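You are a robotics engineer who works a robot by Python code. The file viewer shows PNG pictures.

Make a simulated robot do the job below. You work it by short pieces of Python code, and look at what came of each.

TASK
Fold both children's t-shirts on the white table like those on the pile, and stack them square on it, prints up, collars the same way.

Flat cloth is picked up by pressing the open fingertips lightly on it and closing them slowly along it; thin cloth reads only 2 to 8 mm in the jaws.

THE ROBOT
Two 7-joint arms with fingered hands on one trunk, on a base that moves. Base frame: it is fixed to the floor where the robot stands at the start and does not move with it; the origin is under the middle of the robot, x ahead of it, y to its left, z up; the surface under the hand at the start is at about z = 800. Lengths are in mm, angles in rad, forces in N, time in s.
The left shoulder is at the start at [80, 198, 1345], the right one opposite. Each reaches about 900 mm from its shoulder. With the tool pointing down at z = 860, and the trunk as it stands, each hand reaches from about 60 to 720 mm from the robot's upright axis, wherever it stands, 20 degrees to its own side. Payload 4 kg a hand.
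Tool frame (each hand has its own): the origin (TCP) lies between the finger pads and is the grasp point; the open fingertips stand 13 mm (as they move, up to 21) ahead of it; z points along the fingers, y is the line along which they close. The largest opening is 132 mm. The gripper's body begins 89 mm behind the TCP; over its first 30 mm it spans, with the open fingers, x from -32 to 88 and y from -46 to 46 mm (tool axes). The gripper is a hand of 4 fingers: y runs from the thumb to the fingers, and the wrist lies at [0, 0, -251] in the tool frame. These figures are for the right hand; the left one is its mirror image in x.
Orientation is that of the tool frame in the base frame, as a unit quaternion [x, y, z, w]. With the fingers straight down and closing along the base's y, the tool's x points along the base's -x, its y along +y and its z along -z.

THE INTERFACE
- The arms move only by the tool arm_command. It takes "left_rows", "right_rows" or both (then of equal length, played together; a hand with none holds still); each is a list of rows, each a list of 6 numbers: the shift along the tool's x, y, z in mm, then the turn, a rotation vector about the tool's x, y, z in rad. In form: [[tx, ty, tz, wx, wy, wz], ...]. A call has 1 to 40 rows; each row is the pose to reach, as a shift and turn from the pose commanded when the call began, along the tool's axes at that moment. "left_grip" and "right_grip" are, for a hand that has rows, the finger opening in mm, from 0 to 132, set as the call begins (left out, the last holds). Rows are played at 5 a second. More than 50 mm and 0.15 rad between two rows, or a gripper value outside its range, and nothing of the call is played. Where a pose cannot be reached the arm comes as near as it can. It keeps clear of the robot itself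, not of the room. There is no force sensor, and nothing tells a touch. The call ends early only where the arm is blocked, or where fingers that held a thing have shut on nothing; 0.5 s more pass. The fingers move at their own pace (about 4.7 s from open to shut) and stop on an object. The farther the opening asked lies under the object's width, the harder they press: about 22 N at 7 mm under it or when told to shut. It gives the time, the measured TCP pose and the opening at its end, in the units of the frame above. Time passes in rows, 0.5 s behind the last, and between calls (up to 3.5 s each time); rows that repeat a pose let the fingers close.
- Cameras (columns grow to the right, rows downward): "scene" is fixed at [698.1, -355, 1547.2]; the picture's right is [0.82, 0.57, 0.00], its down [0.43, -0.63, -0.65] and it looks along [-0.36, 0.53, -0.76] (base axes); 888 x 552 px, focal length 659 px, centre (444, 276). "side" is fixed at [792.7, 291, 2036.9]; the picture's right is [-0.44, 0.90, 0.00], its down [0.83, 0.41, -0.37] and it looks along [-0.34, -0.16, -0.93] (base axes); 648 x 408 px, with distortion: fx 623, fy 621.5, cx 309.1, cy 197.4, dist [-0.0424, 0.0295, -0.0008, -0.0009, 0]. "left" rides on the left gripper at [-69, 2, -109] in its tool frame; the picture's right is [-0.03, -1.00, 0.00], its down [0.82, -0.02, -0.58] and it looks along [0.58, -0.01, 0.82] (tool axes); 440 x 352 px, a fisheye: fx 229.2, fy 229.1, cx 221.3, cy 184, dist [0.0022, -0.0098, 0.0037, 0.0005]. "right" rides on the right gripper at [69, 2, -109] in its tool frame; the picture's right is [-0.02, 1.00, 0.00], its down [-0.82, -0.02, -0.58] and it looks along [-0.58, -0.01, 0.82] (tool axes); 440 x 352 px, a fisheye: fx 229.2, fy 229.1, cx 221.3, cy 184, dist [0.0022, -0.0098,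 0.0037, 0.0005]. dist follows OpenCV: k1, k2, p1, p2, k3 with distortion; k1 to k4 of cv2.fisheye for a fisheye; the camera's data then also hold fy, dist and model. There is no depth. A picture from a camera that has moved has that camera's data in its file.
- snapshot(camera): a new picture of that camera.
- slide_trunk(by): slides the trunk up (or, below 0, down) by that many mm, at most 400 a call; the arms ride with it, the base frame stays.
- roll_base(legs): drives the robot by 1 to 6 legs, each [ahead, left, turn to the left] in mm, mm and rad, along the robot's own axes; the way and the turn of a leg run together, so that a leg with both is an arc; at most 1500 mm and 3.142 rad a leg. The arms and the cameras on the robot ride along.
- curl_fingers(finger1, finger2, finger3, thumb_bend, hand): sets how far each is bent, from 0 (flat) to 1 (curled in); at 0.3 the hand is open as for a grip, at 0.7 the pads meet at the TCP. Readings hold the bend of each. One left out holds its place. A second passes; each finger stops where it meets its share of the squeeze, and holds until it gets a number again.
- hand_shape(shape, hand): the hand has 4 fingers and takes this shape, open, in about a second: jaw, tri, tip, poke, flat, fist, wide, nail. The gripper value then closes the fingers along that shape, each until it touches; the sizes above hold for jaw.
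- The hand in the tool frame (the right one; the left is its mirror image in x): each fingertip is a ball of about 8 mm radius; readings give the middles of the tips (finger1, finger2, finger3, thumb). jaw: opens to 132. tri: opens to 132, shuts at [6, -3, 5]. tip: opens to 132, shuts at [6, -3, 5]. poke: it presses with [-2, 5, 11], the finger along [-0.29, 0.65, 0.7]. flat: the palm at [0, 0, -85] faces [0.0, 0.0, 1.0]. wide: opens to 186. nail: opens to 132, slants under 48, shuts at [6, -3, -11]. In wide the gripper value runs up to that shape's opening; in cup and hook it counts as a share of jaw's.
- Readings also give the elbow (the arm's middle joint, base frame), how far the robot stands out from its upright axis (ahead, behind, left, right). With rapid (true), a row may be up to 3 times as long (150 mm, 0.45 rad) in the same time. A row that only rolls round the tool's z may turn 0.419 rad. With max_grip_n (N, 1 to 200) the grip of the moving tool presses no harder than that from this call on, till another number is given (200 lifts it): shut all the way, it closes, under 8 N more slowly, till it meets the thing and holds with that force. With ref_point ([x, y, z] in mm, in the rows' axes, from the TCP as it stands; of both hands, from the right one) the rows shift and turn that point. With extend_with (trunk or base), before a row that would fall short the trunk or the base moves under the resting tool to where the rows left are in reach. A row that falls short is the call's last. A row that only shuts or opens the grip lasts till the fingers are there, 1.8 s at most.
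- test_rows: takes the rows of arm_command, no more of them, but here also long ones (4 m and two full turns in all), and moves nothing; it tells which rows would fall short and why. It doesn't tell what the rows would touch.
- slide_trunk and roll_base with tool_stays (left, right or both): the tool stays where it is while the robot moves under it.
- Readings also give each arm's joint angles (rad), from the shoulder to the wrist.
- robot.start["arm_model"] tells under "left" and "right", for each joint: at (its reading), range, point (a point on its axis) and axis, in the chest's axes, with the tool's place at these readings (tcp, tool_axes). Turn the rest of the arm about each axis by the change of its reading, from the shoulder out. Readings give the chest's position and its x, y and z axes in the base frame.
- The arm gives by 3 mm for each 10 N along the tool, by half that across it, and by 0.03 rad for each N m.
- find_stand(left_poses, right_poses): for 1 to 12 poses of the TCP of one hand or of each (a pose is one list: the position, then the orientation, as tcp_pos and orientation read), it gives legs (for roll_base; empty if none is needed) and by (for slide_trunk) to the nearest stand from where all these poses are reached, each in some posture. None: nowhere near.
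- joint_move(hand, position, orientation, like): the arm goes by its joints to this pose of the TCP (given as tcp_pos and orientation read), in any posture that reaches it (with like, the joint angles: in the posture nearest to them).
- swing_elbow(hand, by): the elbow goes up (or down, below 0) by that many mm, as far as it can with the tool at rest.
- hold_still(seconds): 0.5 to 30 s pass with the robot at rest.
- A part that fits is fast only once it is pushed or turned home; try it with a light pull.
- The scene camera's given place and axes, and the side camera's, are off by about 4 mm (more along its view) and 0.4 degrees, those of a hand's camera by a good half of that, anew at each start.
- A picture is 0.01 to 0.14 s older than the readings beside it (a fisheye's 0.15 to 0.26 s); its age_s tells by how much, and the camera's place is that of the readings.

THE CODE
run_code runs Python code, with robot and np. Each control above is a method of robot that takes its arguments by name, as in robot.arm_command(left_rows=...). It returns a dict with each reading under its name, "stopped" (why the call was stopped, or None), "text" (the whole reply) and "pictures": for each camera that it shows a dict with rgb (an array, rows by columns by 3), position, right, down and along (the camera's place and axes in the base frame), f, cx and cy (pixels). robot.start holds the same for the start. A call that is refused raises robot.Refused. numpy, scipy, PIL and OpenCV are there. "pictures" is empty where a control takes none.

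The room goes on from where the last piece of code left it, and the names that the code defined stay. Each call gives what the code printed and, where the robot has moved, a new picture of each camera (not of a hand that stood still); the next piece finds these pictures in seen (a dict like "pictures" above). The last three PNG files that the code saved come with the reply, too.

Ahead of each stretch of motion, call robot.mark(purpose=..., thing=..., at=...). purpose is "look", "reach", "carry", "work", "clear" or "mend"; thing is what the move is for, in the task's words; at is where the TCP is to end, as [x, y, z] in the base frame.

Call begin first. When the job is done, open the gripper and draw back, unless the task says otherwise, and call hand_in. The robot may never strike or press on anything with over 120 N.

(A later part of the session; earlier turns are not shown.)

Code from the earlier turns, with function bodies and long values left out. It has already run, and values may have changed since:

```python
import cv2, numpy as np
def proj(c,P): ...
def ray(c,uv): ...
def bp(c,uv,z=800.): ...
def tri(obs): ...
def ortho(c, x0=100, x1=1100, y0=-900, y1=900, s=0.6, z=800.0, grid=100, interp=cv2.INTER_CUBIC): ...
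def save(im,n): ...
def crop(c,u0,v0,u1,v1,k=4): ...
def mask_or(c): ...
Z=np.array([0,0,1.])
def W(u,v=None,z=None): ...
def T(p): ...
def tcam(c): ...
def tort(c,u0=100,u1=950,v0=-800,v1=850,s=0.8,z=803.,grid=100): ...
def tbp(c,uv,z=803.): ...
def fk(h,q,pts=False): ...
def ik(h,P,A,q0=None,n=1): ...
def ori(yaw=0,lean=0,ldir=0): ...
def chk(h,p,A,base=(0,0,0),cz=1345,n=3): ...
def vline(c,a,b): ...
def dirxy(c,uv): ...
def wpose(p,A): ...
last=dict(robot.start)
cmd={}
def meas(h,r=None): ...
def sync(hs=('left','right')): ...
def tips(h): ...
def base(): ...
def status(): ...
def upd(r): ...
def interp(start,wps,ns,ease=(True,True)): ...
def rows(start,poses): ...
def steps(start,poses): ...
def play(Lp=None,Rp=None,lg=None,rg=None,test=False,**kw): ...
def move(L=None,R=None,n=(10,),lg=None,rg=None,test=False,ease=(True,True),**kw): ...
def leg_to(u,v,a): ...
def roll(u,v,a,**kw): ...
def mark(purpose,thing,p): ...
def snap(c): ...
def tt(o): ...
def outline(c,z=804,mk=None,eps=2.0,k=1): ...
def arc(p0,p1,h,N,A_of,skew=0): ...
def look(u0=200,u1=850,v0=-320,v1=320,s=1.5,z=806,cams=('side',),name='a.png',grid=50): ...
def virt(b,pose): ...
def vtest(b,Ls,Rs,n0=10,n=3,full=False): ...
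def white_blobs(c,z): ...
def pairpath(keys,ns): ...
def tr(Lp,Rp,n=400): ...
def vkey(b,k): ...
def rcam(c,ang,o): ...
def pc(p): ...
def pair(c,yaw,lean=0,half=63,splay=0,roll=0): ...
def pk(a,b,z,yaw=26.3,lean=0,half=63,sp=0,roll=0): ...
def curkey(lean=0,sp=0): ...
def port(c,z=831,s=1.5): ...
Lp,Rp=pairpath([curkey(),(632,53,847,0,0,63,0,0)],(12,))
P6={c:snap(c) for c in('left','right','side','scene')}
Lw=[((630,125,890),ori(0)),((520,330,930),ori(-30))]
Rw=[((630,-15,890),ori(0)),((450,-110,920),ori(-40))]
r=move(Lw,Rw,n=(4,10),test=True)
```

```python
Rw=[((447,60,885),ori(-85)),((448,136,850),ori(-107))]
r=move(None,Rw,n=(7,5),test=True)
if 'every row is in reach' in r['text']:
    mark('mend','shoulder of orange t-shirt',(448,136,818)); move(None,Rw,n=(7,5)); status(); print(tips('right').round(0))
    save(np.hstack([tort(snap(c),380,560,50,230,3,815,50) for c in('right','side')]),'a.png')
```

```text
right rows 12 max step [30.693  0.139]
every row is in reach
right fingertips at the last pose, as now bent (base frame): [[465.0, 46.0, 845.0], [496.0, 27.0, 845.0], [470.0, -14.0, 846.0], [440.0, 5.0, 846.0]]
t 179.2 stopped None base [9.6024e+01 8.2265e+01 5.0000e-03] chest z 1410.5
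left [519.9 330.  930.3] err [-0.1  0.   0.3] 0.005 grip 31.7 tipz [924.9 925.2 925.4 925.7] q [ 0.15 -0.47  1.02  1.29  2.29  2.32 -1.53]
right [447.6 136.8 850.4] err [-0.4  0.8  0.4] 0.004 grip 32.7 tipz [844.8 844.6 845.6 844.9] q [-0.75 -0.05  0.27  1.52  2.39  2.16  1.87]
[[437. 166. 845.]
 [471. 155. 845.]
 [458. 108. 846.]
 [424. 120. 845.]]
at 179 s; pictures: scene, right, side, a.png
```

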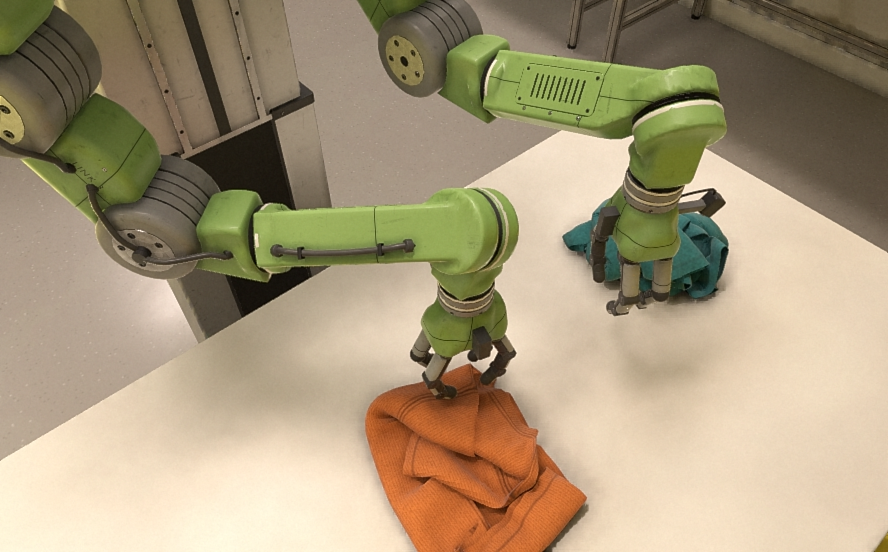

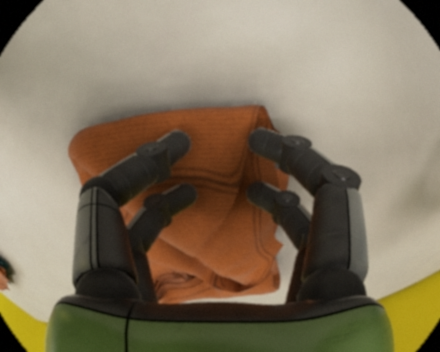

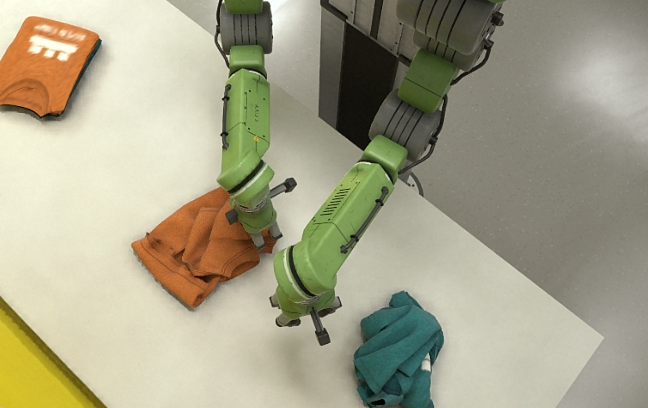

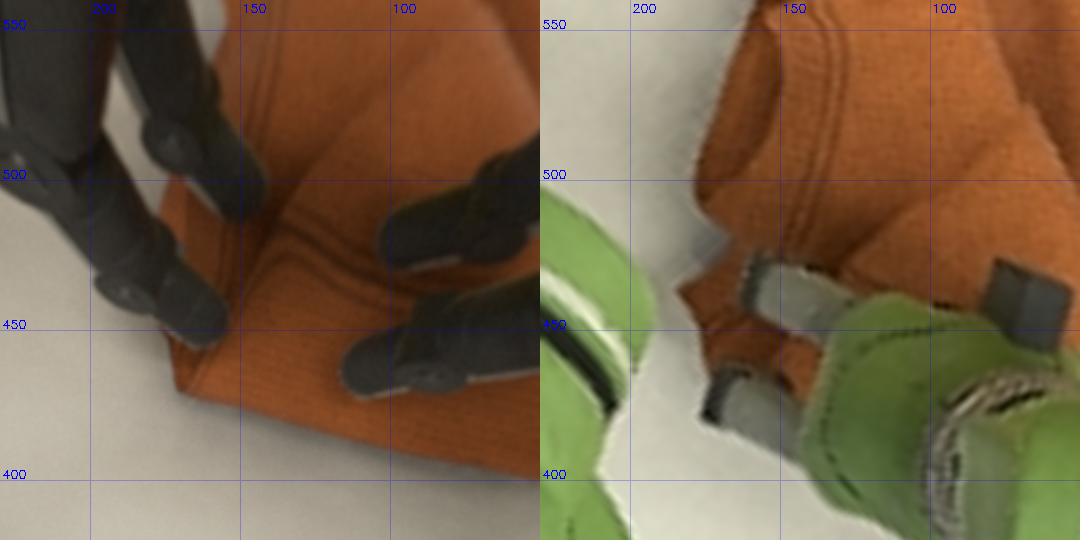

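```python
el=np.array([-.29,-.957,0]); p=np.array([448,134,815.5])
move(None,[(p,ori(-107))],n=(5,)); status()
p2=p+10*el+[0,0,0.5]
move(None,[(p2,None),(p2,None)],n=(5,3),rg=0,ease=(False,True)); status()
Rw=[((440,115,865),ori(-100)),((365,60,885),ori(-55)),((305,5,862),ori(-12)),((282,-10,835),ori(0))]
r=move(None,Rw,n=(4,6,6,4),test=True)
if 'every row is in reach' in r['text']:
    move(None,Rw,n=(4,6,6,4)); status(); look(180,700,-80,250,2,812,('side','scene'))
```

```text
t 180.6 stopped None base [9.6024e+01 8.2265e+01 5.0000e-03] chest z 1410.8
left [519.5 329.7 930.6] err [-0.5 -0.3  0.6] 0.004 grip 31.7 tipz [925.3 925.5 925.6 926. ] q [ 0.15 -0.47  1.02  1.29  2.29  2.32 -1.52]
right [448.  135.1 821.3] err [0.  1.1 5.8] 0.007 grip 33.0 tipz [815.5 815.5 817.1 815.8] q [-0.75 -0.02  0.21  1.46  2.46  2.03  1.95]
t 182.7 stopped None base [9.6121e+01 8.2291e+01 5.0000e-03] chest z 1410.5
left [519.9 330.1 930.4] err [-0.1  0.1  0.4] 0.005 grip 31.7 tipz [925.  925.3 925.5 925.8] q [ 0.15 -0.47  1.02  1.29  2.29  2.32 -1.53]
right [445.2 126.8 820. ] err [0.1 2.3 4. ] 0.003 grip 0.0 tipz [812.4 815.  817.7 813.8] q [-0.74 -0.05  0.21  1.49  2.46  2.03  1.93]
right rows 20 max step [19.466  0.159]
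every row is in reach
right fingertips at the last pose, as now bent (base frame): [[256.0, -97.0, 829.0], [270.0, -64.0, 831.0], [286.0, -68.0, 834.0], [273.0, -102.0, 830.0]]
Traceback (most recent call last):
  File "code68", line 9, in <module>
    move(None,Rw,n=(4,6,6,4)); status(); look(180,700,-80,250,2,812,('side','scene'))
    ~~~~^^^^^^^^^^^^^^^^^^^^^
  File "code10", line 61, in move
    return play(Lp,Rp,lg,rg,test,**kw)
  File "code10", line 52, in play
    r=upd(robot.arm_command(**a,**kw))
          ~~~~~~~~~~~~~~~~~^^^^^^^^^^
Refused: row 8 steps farther than a row can; nothing moved
at 183 s; pictures: scene, right, side
```

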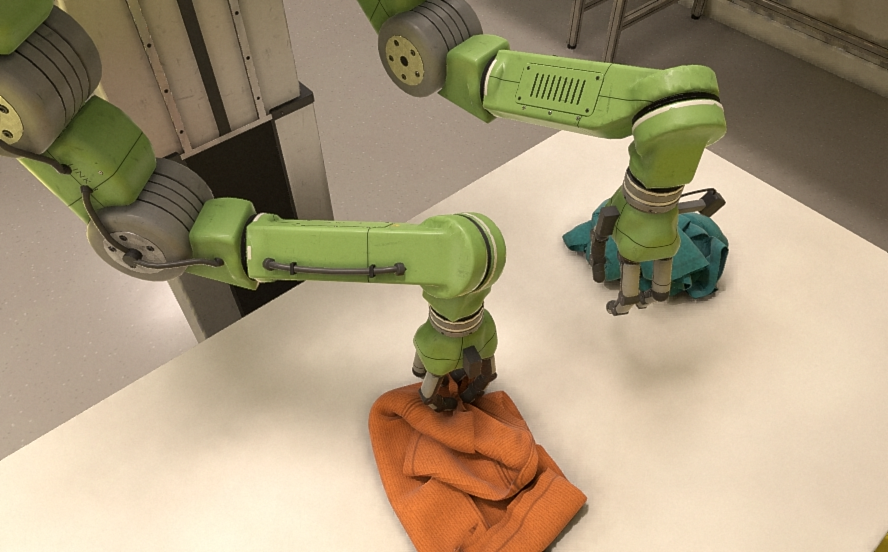

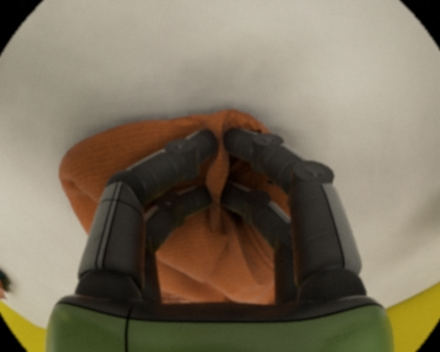

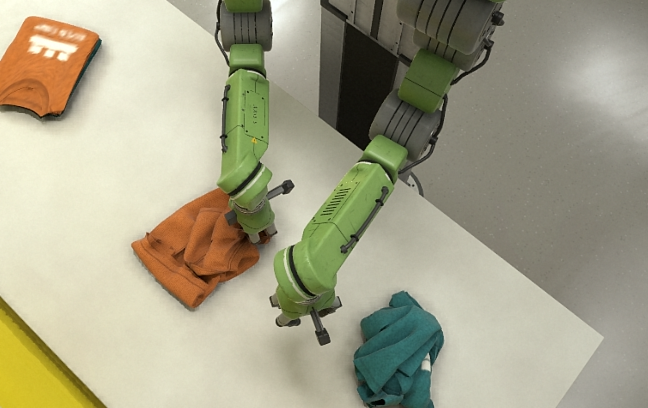

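```python
move(None,Rw,n=(4,8,7,4)); status(); look(180,700,-80,250,2,812,('side','scene'))
```

```text
t 187.8 stopped None base [9.6024e+01 8.2265e+01 5.0000e-03] chest z 1410.5
left [519.9 329.4 930.6] err [-0.1 -0.6  0.6] 0.004 grip 31.7 tipz [925.3 925.5 925.6 926. ] q [ 0.15 -0.47  1.02  1.29  2.29  2.32 -1.53]
right [281.4  -9.7 836.8] err [-0.6  0.3  1.8] 0.006 grip 0.0 tipz [830.4 831.8 834.3 830.4] q [-0.8  -0.79  0.38  1.99  2.53  1.91  0.19]
at 188 s; pictures: scene, right, side, a.png
```

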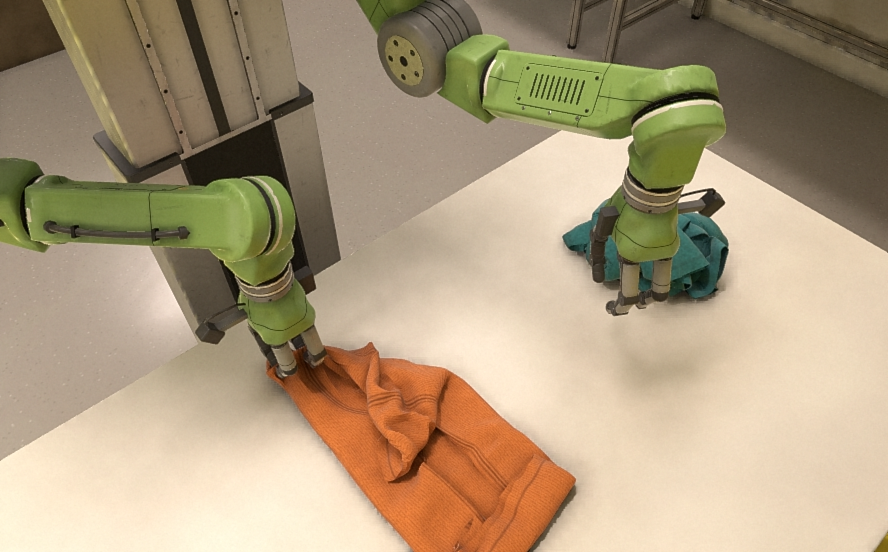

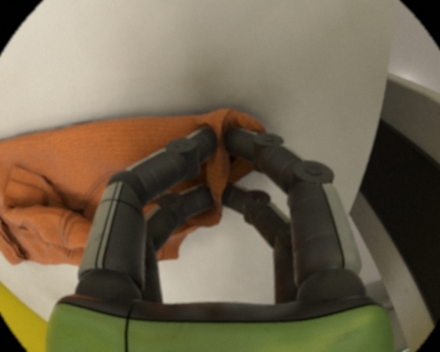

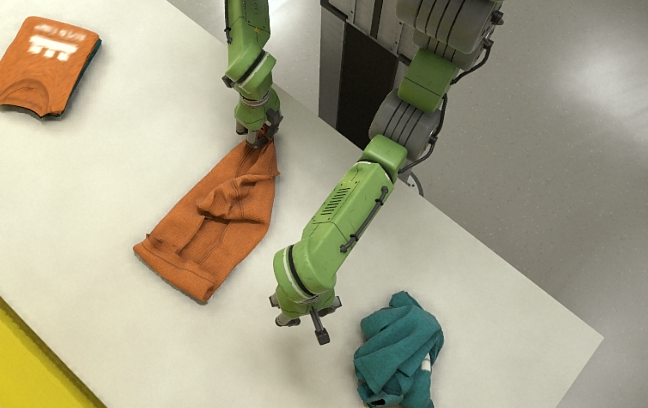

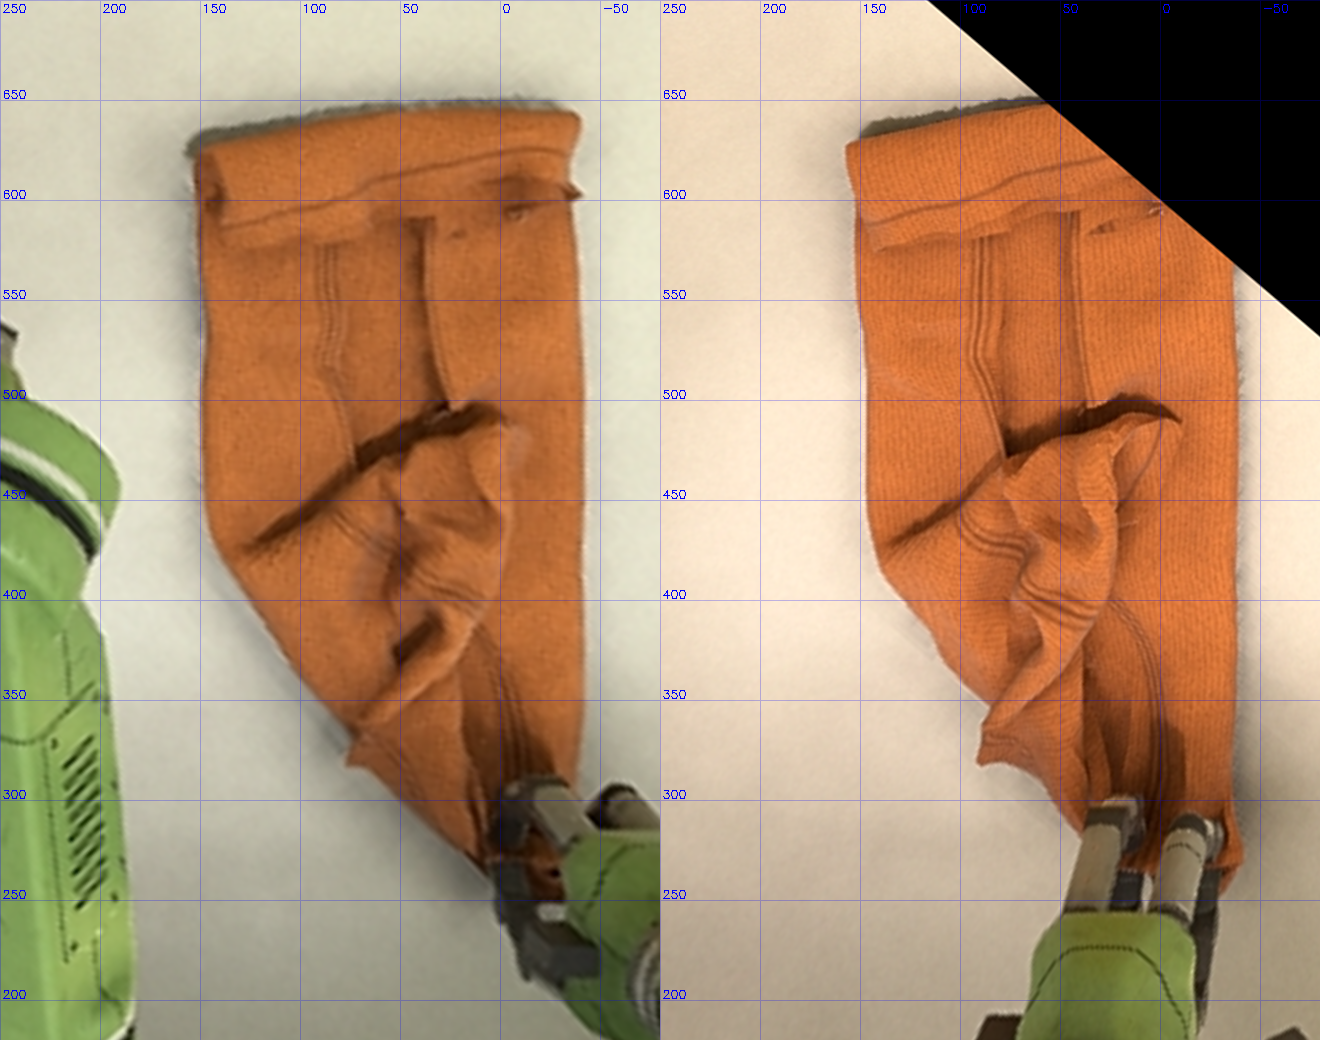

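```python
P7={c:snap(c) for c in('right','side','scene')}
save(crop(P7['scene'],250,320,480,500,5),'a.png'); save(crop(P7['side'],180,130,300,240,9),'b.png'); save(crop(P7['right'],0,100,280,290,4),'c.png')
```

```text
at 188 s; pictures: a.png, b.png, c.png
```

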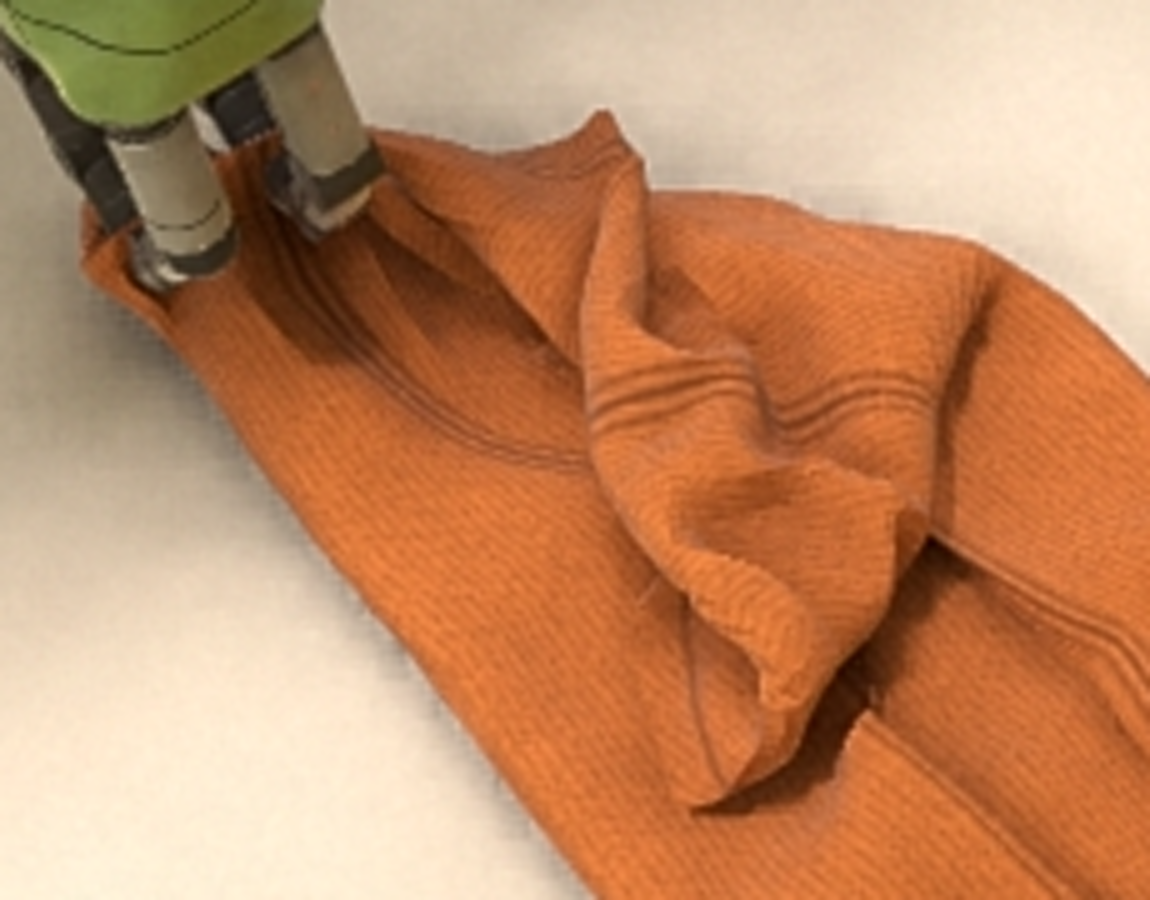

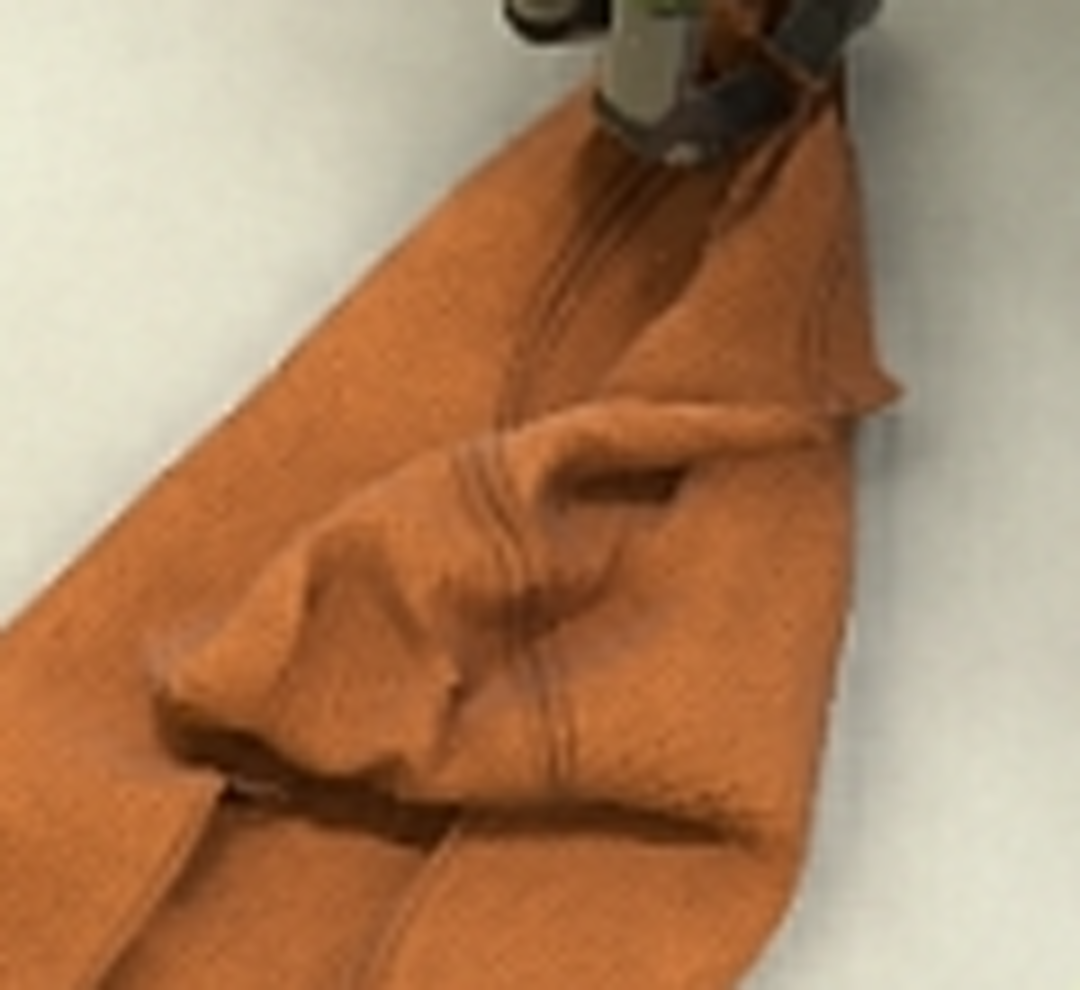

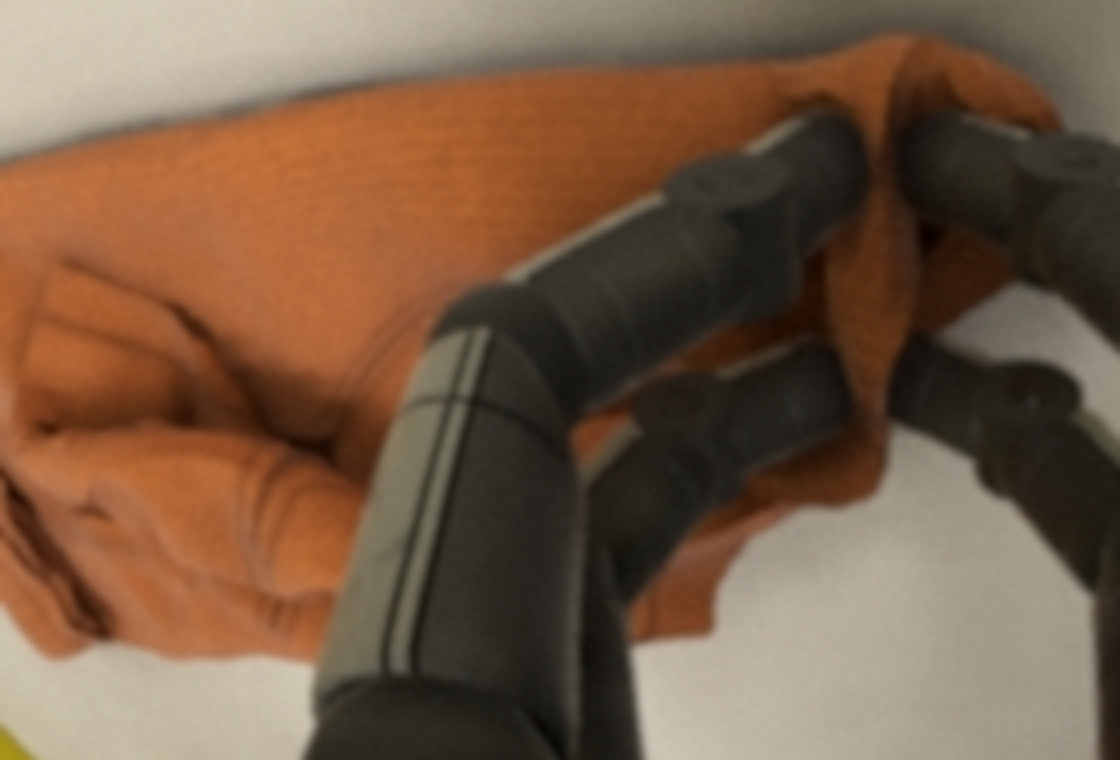

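```python
Lw=[((400,120,890),ori(30)),((371,54,865),ori(48)),((371,54,828),ori(48)),((330,85,860),ori(38)),((246,129,832),ori(19))]
n=(9,4,4,4,6)
r=move(Lw,None,n=n,test=True)
for ln in(12,25):
    Rw=[((282,-10,838),ori(0,ln,70))]+[(None,None)]*4
    print(ln); r=move(Lw,Rw,n=n,test=True)
```

```text
left rows 27 max step [33.927  0.146]
every row is in reach
left fingertips at the last pose, as now bent (base frame): [[246.0, 77.0, 826.0], [248.0, 41.0, 826.0], [296.0, 44.0, 827.0], [293.0, 80.0, 827.0]]
12
left rows 27 max step [33.927  0.146]
right rows 27 max step [0.473 0.033]
every row is in reach
left fingertips at the last pose, as now bent (base frame): [[246.0, 77.0, 826.0], [248.0, 41.0, 826.0], [296.0, 44.0, 827.0], [293.0, 80.0, 827.0]]
right fingertips at the last pose, as now bent (base frame): [[258.0, -96.0, 829.0], [271.0, -63.0, 837.0], [286.0, -68.0, 842.0], [273.0, -101.0, 830.0]]
25
left rows 27 max step [33.927  0.146]
right rows 27 max step [0.473 0.069]
right hand would fall short: row 6, 7, 8, 9, 10, 11, 12, 13, 14, 15, 16, 17, 18, 19, 20, 21, 22, 23, 24, 25, 26, 27 (row 6: joint 5 at its end (1 is at the shoulder); short by 0.0 mm and 0.07 rad; another posture of the arm reaches the last pose; with extend_with the robot looks for a place from which the rows are in reach)
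left fingertips at the last pose, as now bent (base frame): [[246.0, 77.0, 826.0], [248.0, 41.0, 826.0], [296.0, 44.0, 827.0], [293.0, 80.0, 827.0]]
right fingertips at the last pose, as now bent (base frame): [[260.0, -94.0, 825.0], [271.0, -63.0, 841.0], [285.0, -69.0, 846.0], [275.0, -99.0, 827.0]]
at 188 s; pictures: scene, side
```

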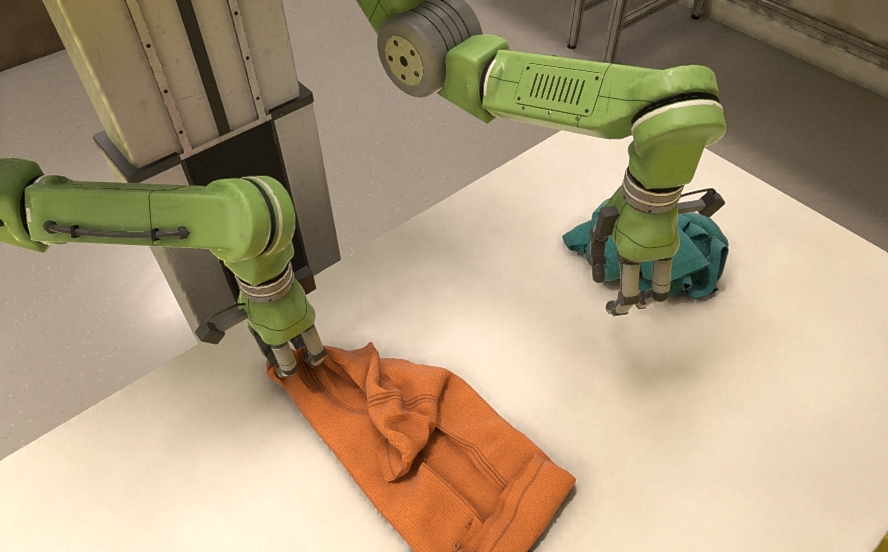

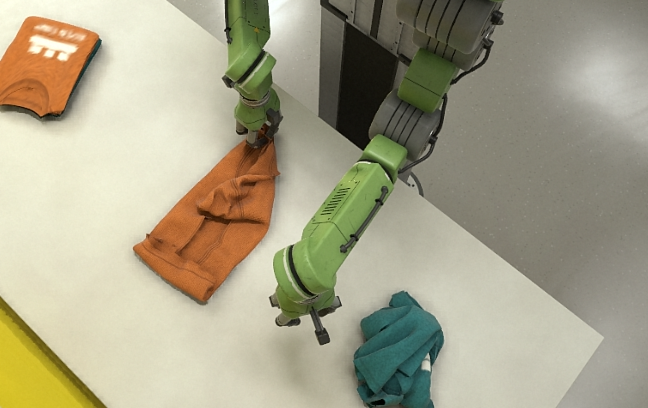

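```python
mark('mend','other shoulder of orange t-shirt',(371,54,828))
move([((405,125,895),ori(28)),((371,54,862),ori(48))],None,n=(10,5)); status(); print(tips('left').round(0))
Pq={c:snap(c) for c in('left','side','scene')}
save(crop(Pq['left'],80,40,360,300,4),'a.png')
```

```text
t 191.8 stopped None base [9.6024e+01 8.2265e+01 5.0000e-03] chest z 1410.5
left [370.4  53.5 861.2] err [-0.6 -0.5 -0.8] 0.003 grip 31.7 tipz [855.8 856.2 856.3 856.5] q [-0.86 -0.39  0.49  1.66  2.37  2.19  0.93]
right [281.2 -10.2 836.9] err [-0.8 -0.2  1.9] 0.008 grip 0.0 tipz [830.4 832.  834.5 830.4] q [-0.8  -0.79  0.38  1.99  2.53  1.92  0.19]
[[342.  47. 856.]
 [368.  24. 856.]
 [400.  58. 856.]
 [373.  84. 856.]]
at 192 s; pictures: scene, left, side, a.png
```

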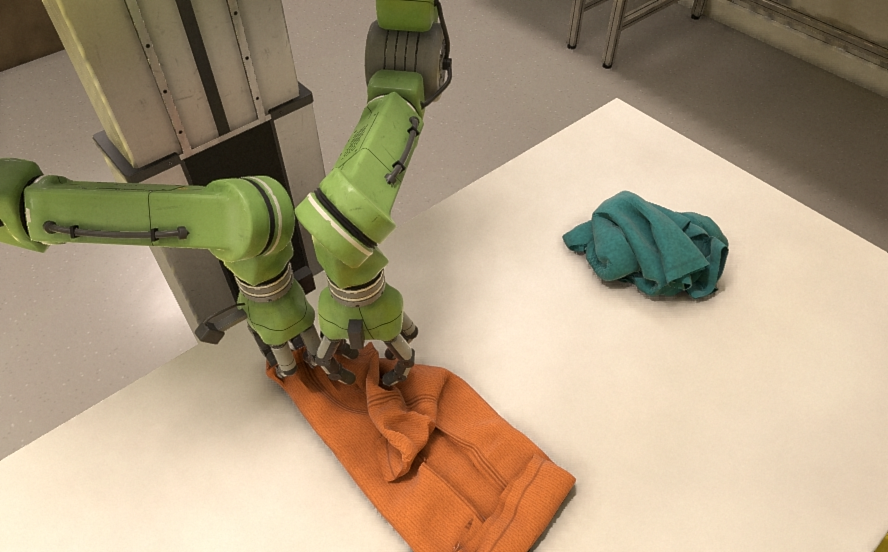

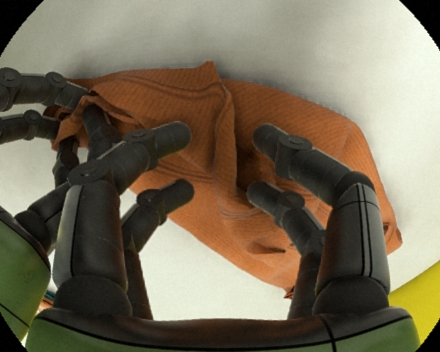

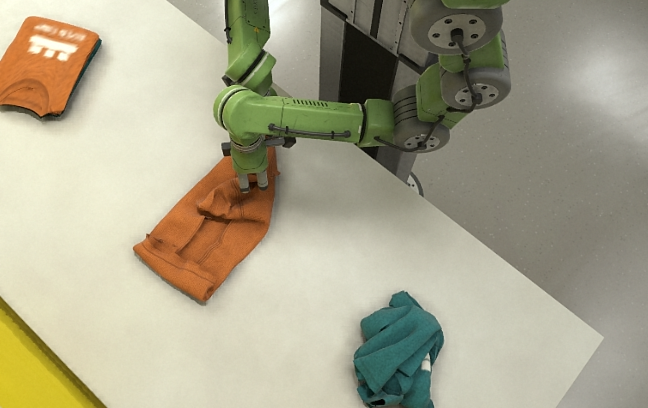

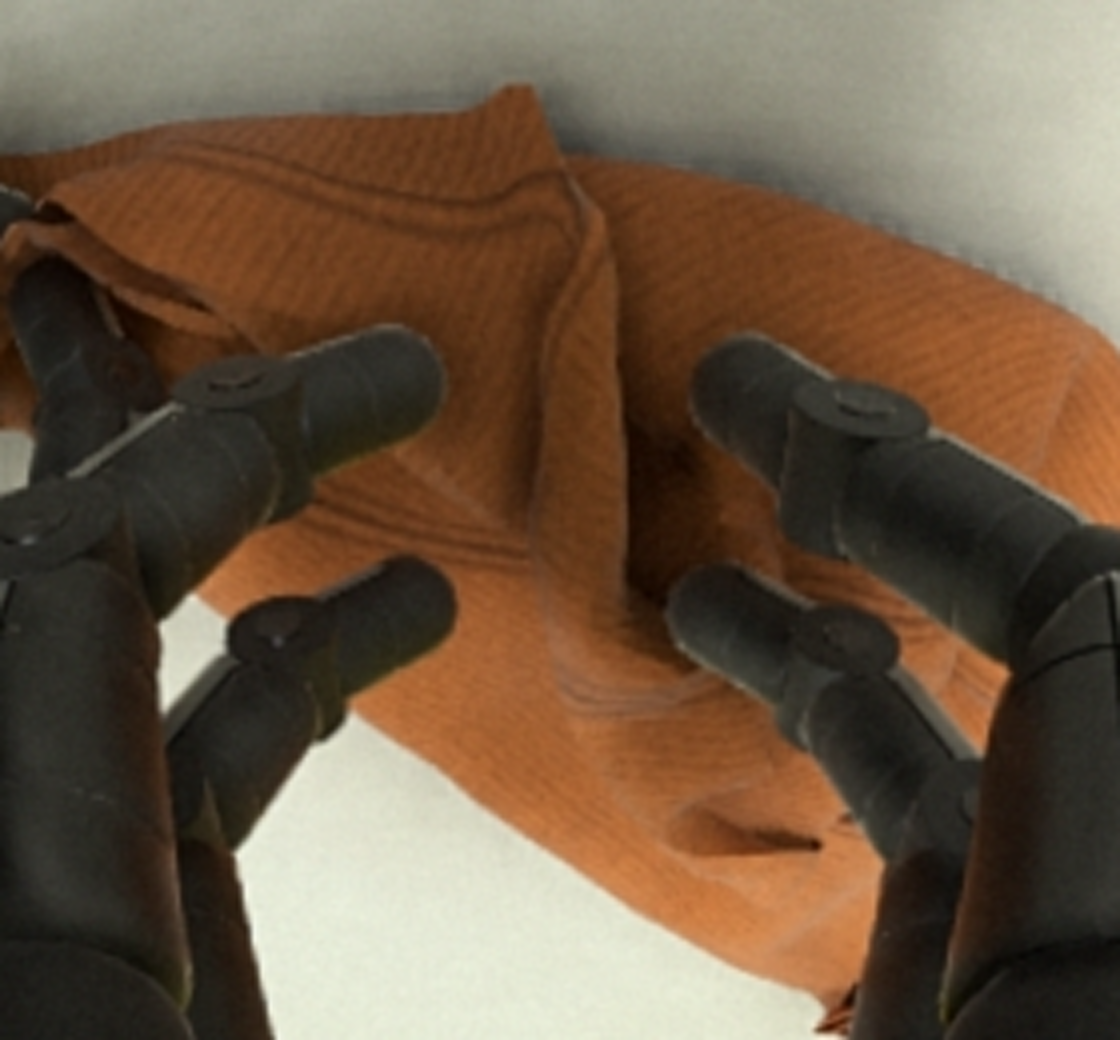

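```python
move([((372,55,829),ori(48))],None,n=(4,)); status()
move([(None,None)],None,n=(6,),lg=0); status()
Lw=[((345,75,858),ori(42)),((285,110,860),ori(28)),((248,128,834),ori(19))]
r=move(Lw,None,n=(4,5,5),test=True)
if 'every row is in reach' in r['text']:
    move(Lw,None,n=(4,5,5)); status(); look(180,700,-80,250,2,812,('side','scene'))
```

```text
t 192.9 stopped None base [9.6024e+01 8.2265e+01 5.0000e-03] chest z 1410.6
left [372.1  54.3 828.8] err [ 0.1 -0.7 -0.2] 0.002 grip 31.7 tipz [823.3 823.8 823.9 824.1] q [-0.85 -0.35  0.41  1.61  2.45  2.05  1.  ]
right [281.3 -10.3 836.8] err [-0.7 -0.3  1.8] 0.008 grip 0.0 tipz [830.3 831.9 834.4 830.3] q [-0.8  -0.79  0.38  1.99  2.53  1.92  0.19]
t 196.1 stopped None base [9.6024e+01 8.2265e+01 5.0000e-03] chest z 1410.5
left [371.8  54.3 829. ] err [-0.2 -0.7  0. ] 0.002 grip 0.0 tipz [821.3 822.1 822.3 823.1] q [-0.85 -0.35  0.41  1.61  2.45  2.05  1.  ]
right [281.2 -10.2 836.8] err [-0.8 -0.2  1.8] 0.008 grip 0.0 tipz [830.3 831.9 834.4 830.3] q [-0.8  -0.79  0.38  1.99  2.53  1.92  0.19]
left rows 14 max step [15.619  0.055]
every row is in reach
left fingertips at the last pose, as now bent (base frame): [[262.0, 76.0, 826.0], [266.0, 40.0, 826.0], [282.0, 42.0, 826.0], [277.0, 77.0, 828.0]]
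t 199.3 stopped None base [9.6121e+01 8.2291e+01 5.0000e-03] chest z 1410.5
left [248.6 124.6 834.8] err [ 0.6 -3.4  0.8] 0.008 grip 0.0 tipz [827.4 828.  828.3 828.6] q [-1.13 -0.74  0.39  1.95  2.52  1.92  0.84]
right [280.2  -8.2 836.9] err [-1.8  1.8  1.9] 0.008 grip 0.0 tipz [830.4 832.  834.2 830.4] q [-0.8  -0.79  0.38  1.99  2.53  1.92  0.19]
at 199 s; pictures: scene, left, side, a.png
```

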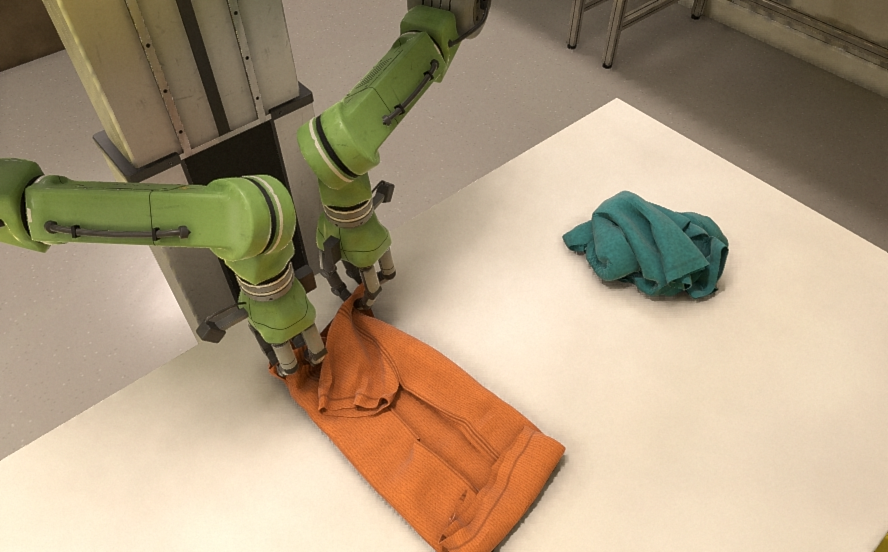

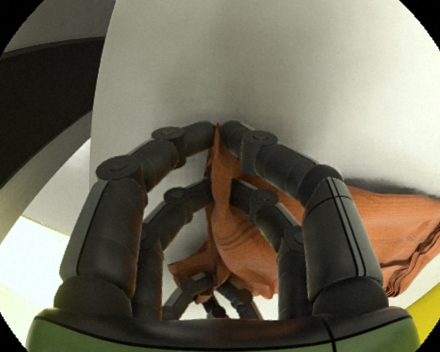

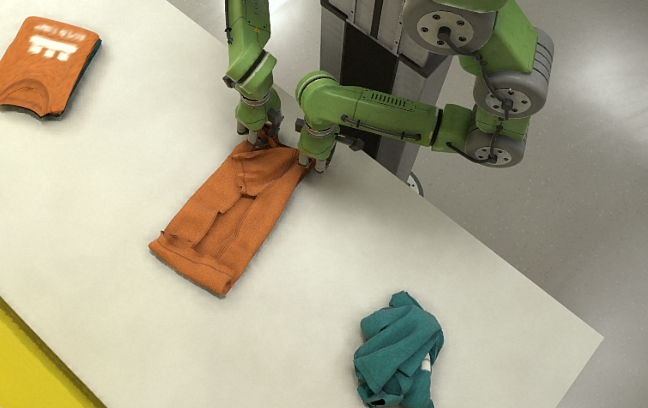

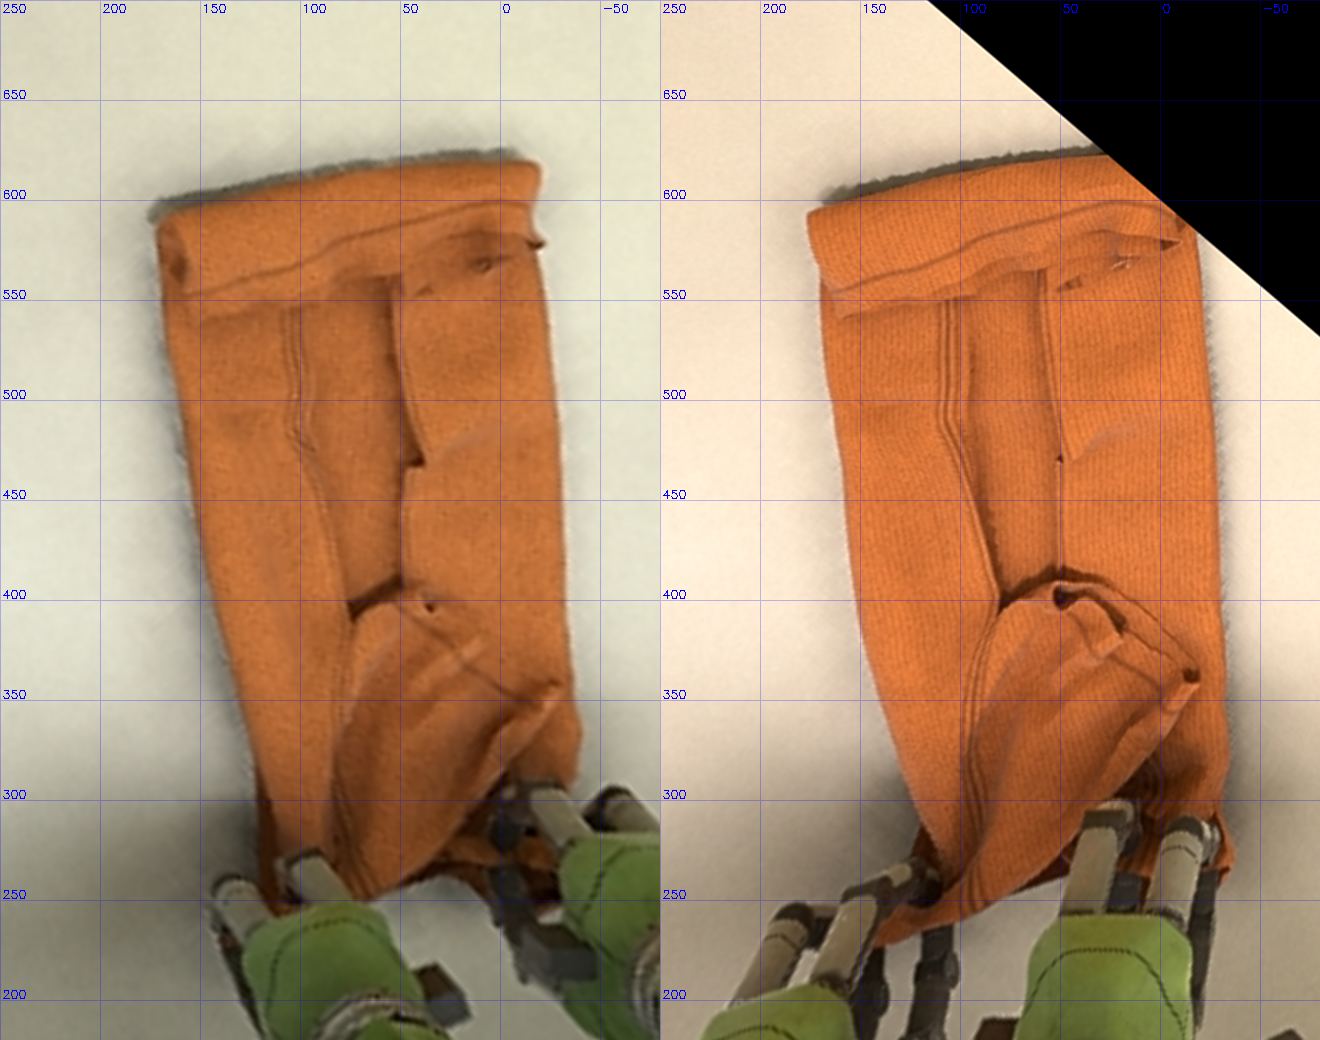

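```python
def two(c,yaw=0,lean=0,off=(0,0),half=61):
    """pair of poses; off = (forward, up) offset of left minus right"""
    (pl,Al),(pr,Ar)=pair(c,yaw,lean,half); f=np.array([np.cos(np.radians(yaw)),np.sin(np.radians(yaw)),0]); o=(f*off[0]+Z*off[1])/2
    return (pl+o,Al),(pr-o,Ar)
def twomove(keys,ns,test=False,**kw):
    ps=[two(*k) for k in keys]; Lp=interp(cmd['left'],[p[0] for p in ps],ns); Rp=interp(cmd['right'],[p[1] for p in ps],ns)
    t=tr(Lp,Rp); s=np.maximum(steps(cmd['left'],Lp),steps(cmd['right'],Rp)); print(t,s.round(3))
    if not test and t.startswith('every row') and s[0]<=50 and s[1]<=0.15: play(Lp,Rp,**kw); status(); return True
    return False
ks=[((275,54,875),0,0,(-38,8)),((330,58,1000),0,-12,(-22,28)),((420,64,1170),0,-38,(-5,36)),((480,68,1320),0,-52,(0,36))]
mark('carry','orange t-shirt by its shoulders',(480,68,1320))
twomove(ks,(4,5,6,7))
```

```text
every row is in reach [35.48   0.112]
t 204.4 stopped None base [9.6024e+01 8.2265e+01 5.0000e-03] chest z 1417.1
left [ 478.6  127.6 1337.5] err [-1.4 -1.4 -0.5] 0.008 grip 0.0 tipz [1326.4 1328.  1338.7 1338.3] q [-0.97 -0.68  1.61  1.89  1.15  2.74 -0.89]
right [ 480.5    7.7 1303.3] err [0.5 0.7 1.3] 0.006 grip 0.0 tipz [1292.6 1297.1 1310.4 1305.4] q [-0.87 -0.83  1.5   2.06  1.42  2.53 -0.68]
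at 204 s; pictures: scene, right, left, side
```

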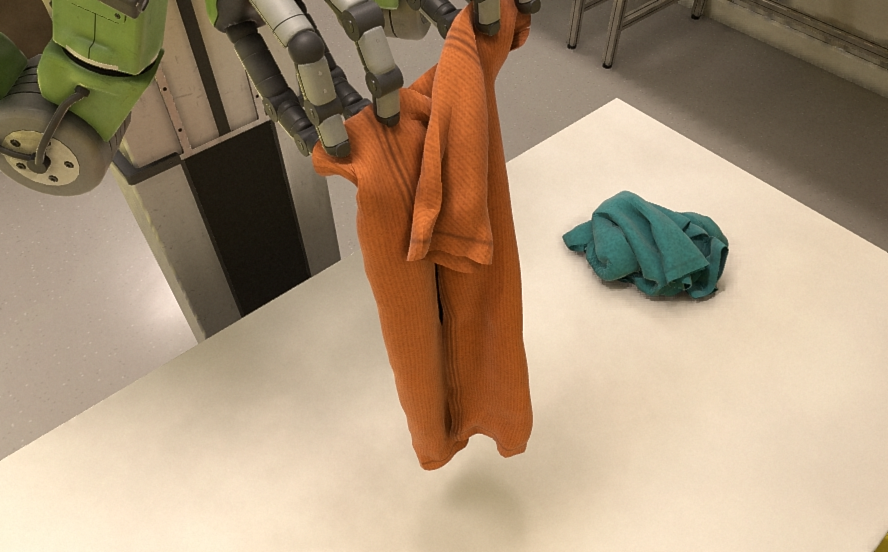

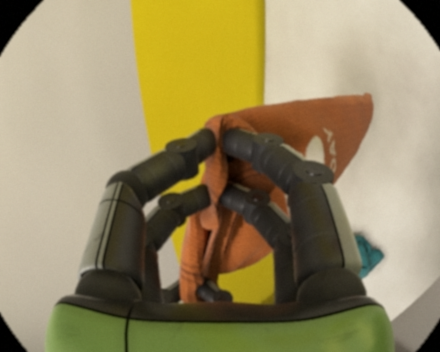

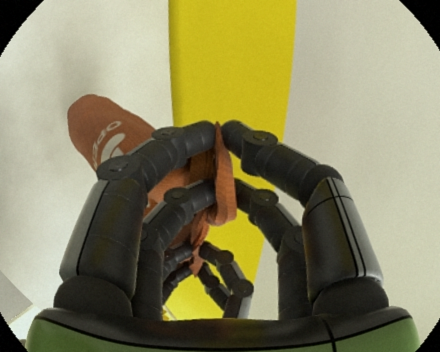

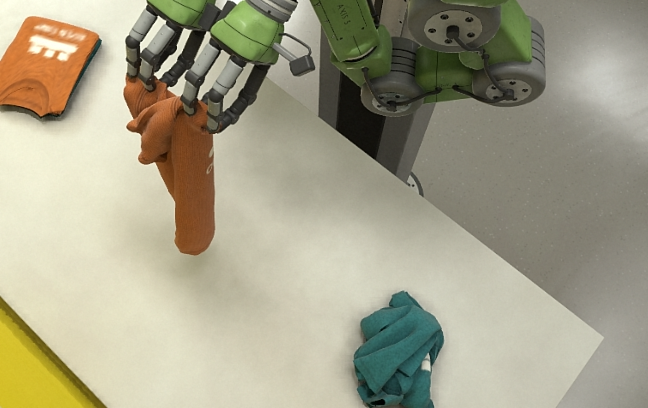

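```python
P8={c:snap(c) for c in('left','right','side','scene')}
save(crop(P8['scene'],290,0,560,490,2.3),'a.png'); save(crop(P8['side'],100,50,250,270,5),'b.png'); save(np.hstack([crop(P8['left'],50,70,270,320,3),crop(P8['right'],170,70,390,320,3)]),'c.png')
print(tt([(P8['scene'],(512,456)),(P8['side'],(190,254))]), tt([(P8['scene'],(428,470)),(P8['right'],(371,95))]), tt([(P8['scene'],(520,452)),(P8['left'],(85,95))]))
```

```text
(array([582. ,  88.7, 894.6]), [array([-0.5, -0.4]), array([-0.2,  0.3])]) (array([529.4,  14.9, 873.8]), [array([-1.9,  1.3]), array([-0.5,  1. ])]) (array([574.3, 108.6, 863.4]), [array([-2.7,  0.1]), array([ 0.7, -1.1])])
at 206 s; pictures: a.png, b.png, c.png
```

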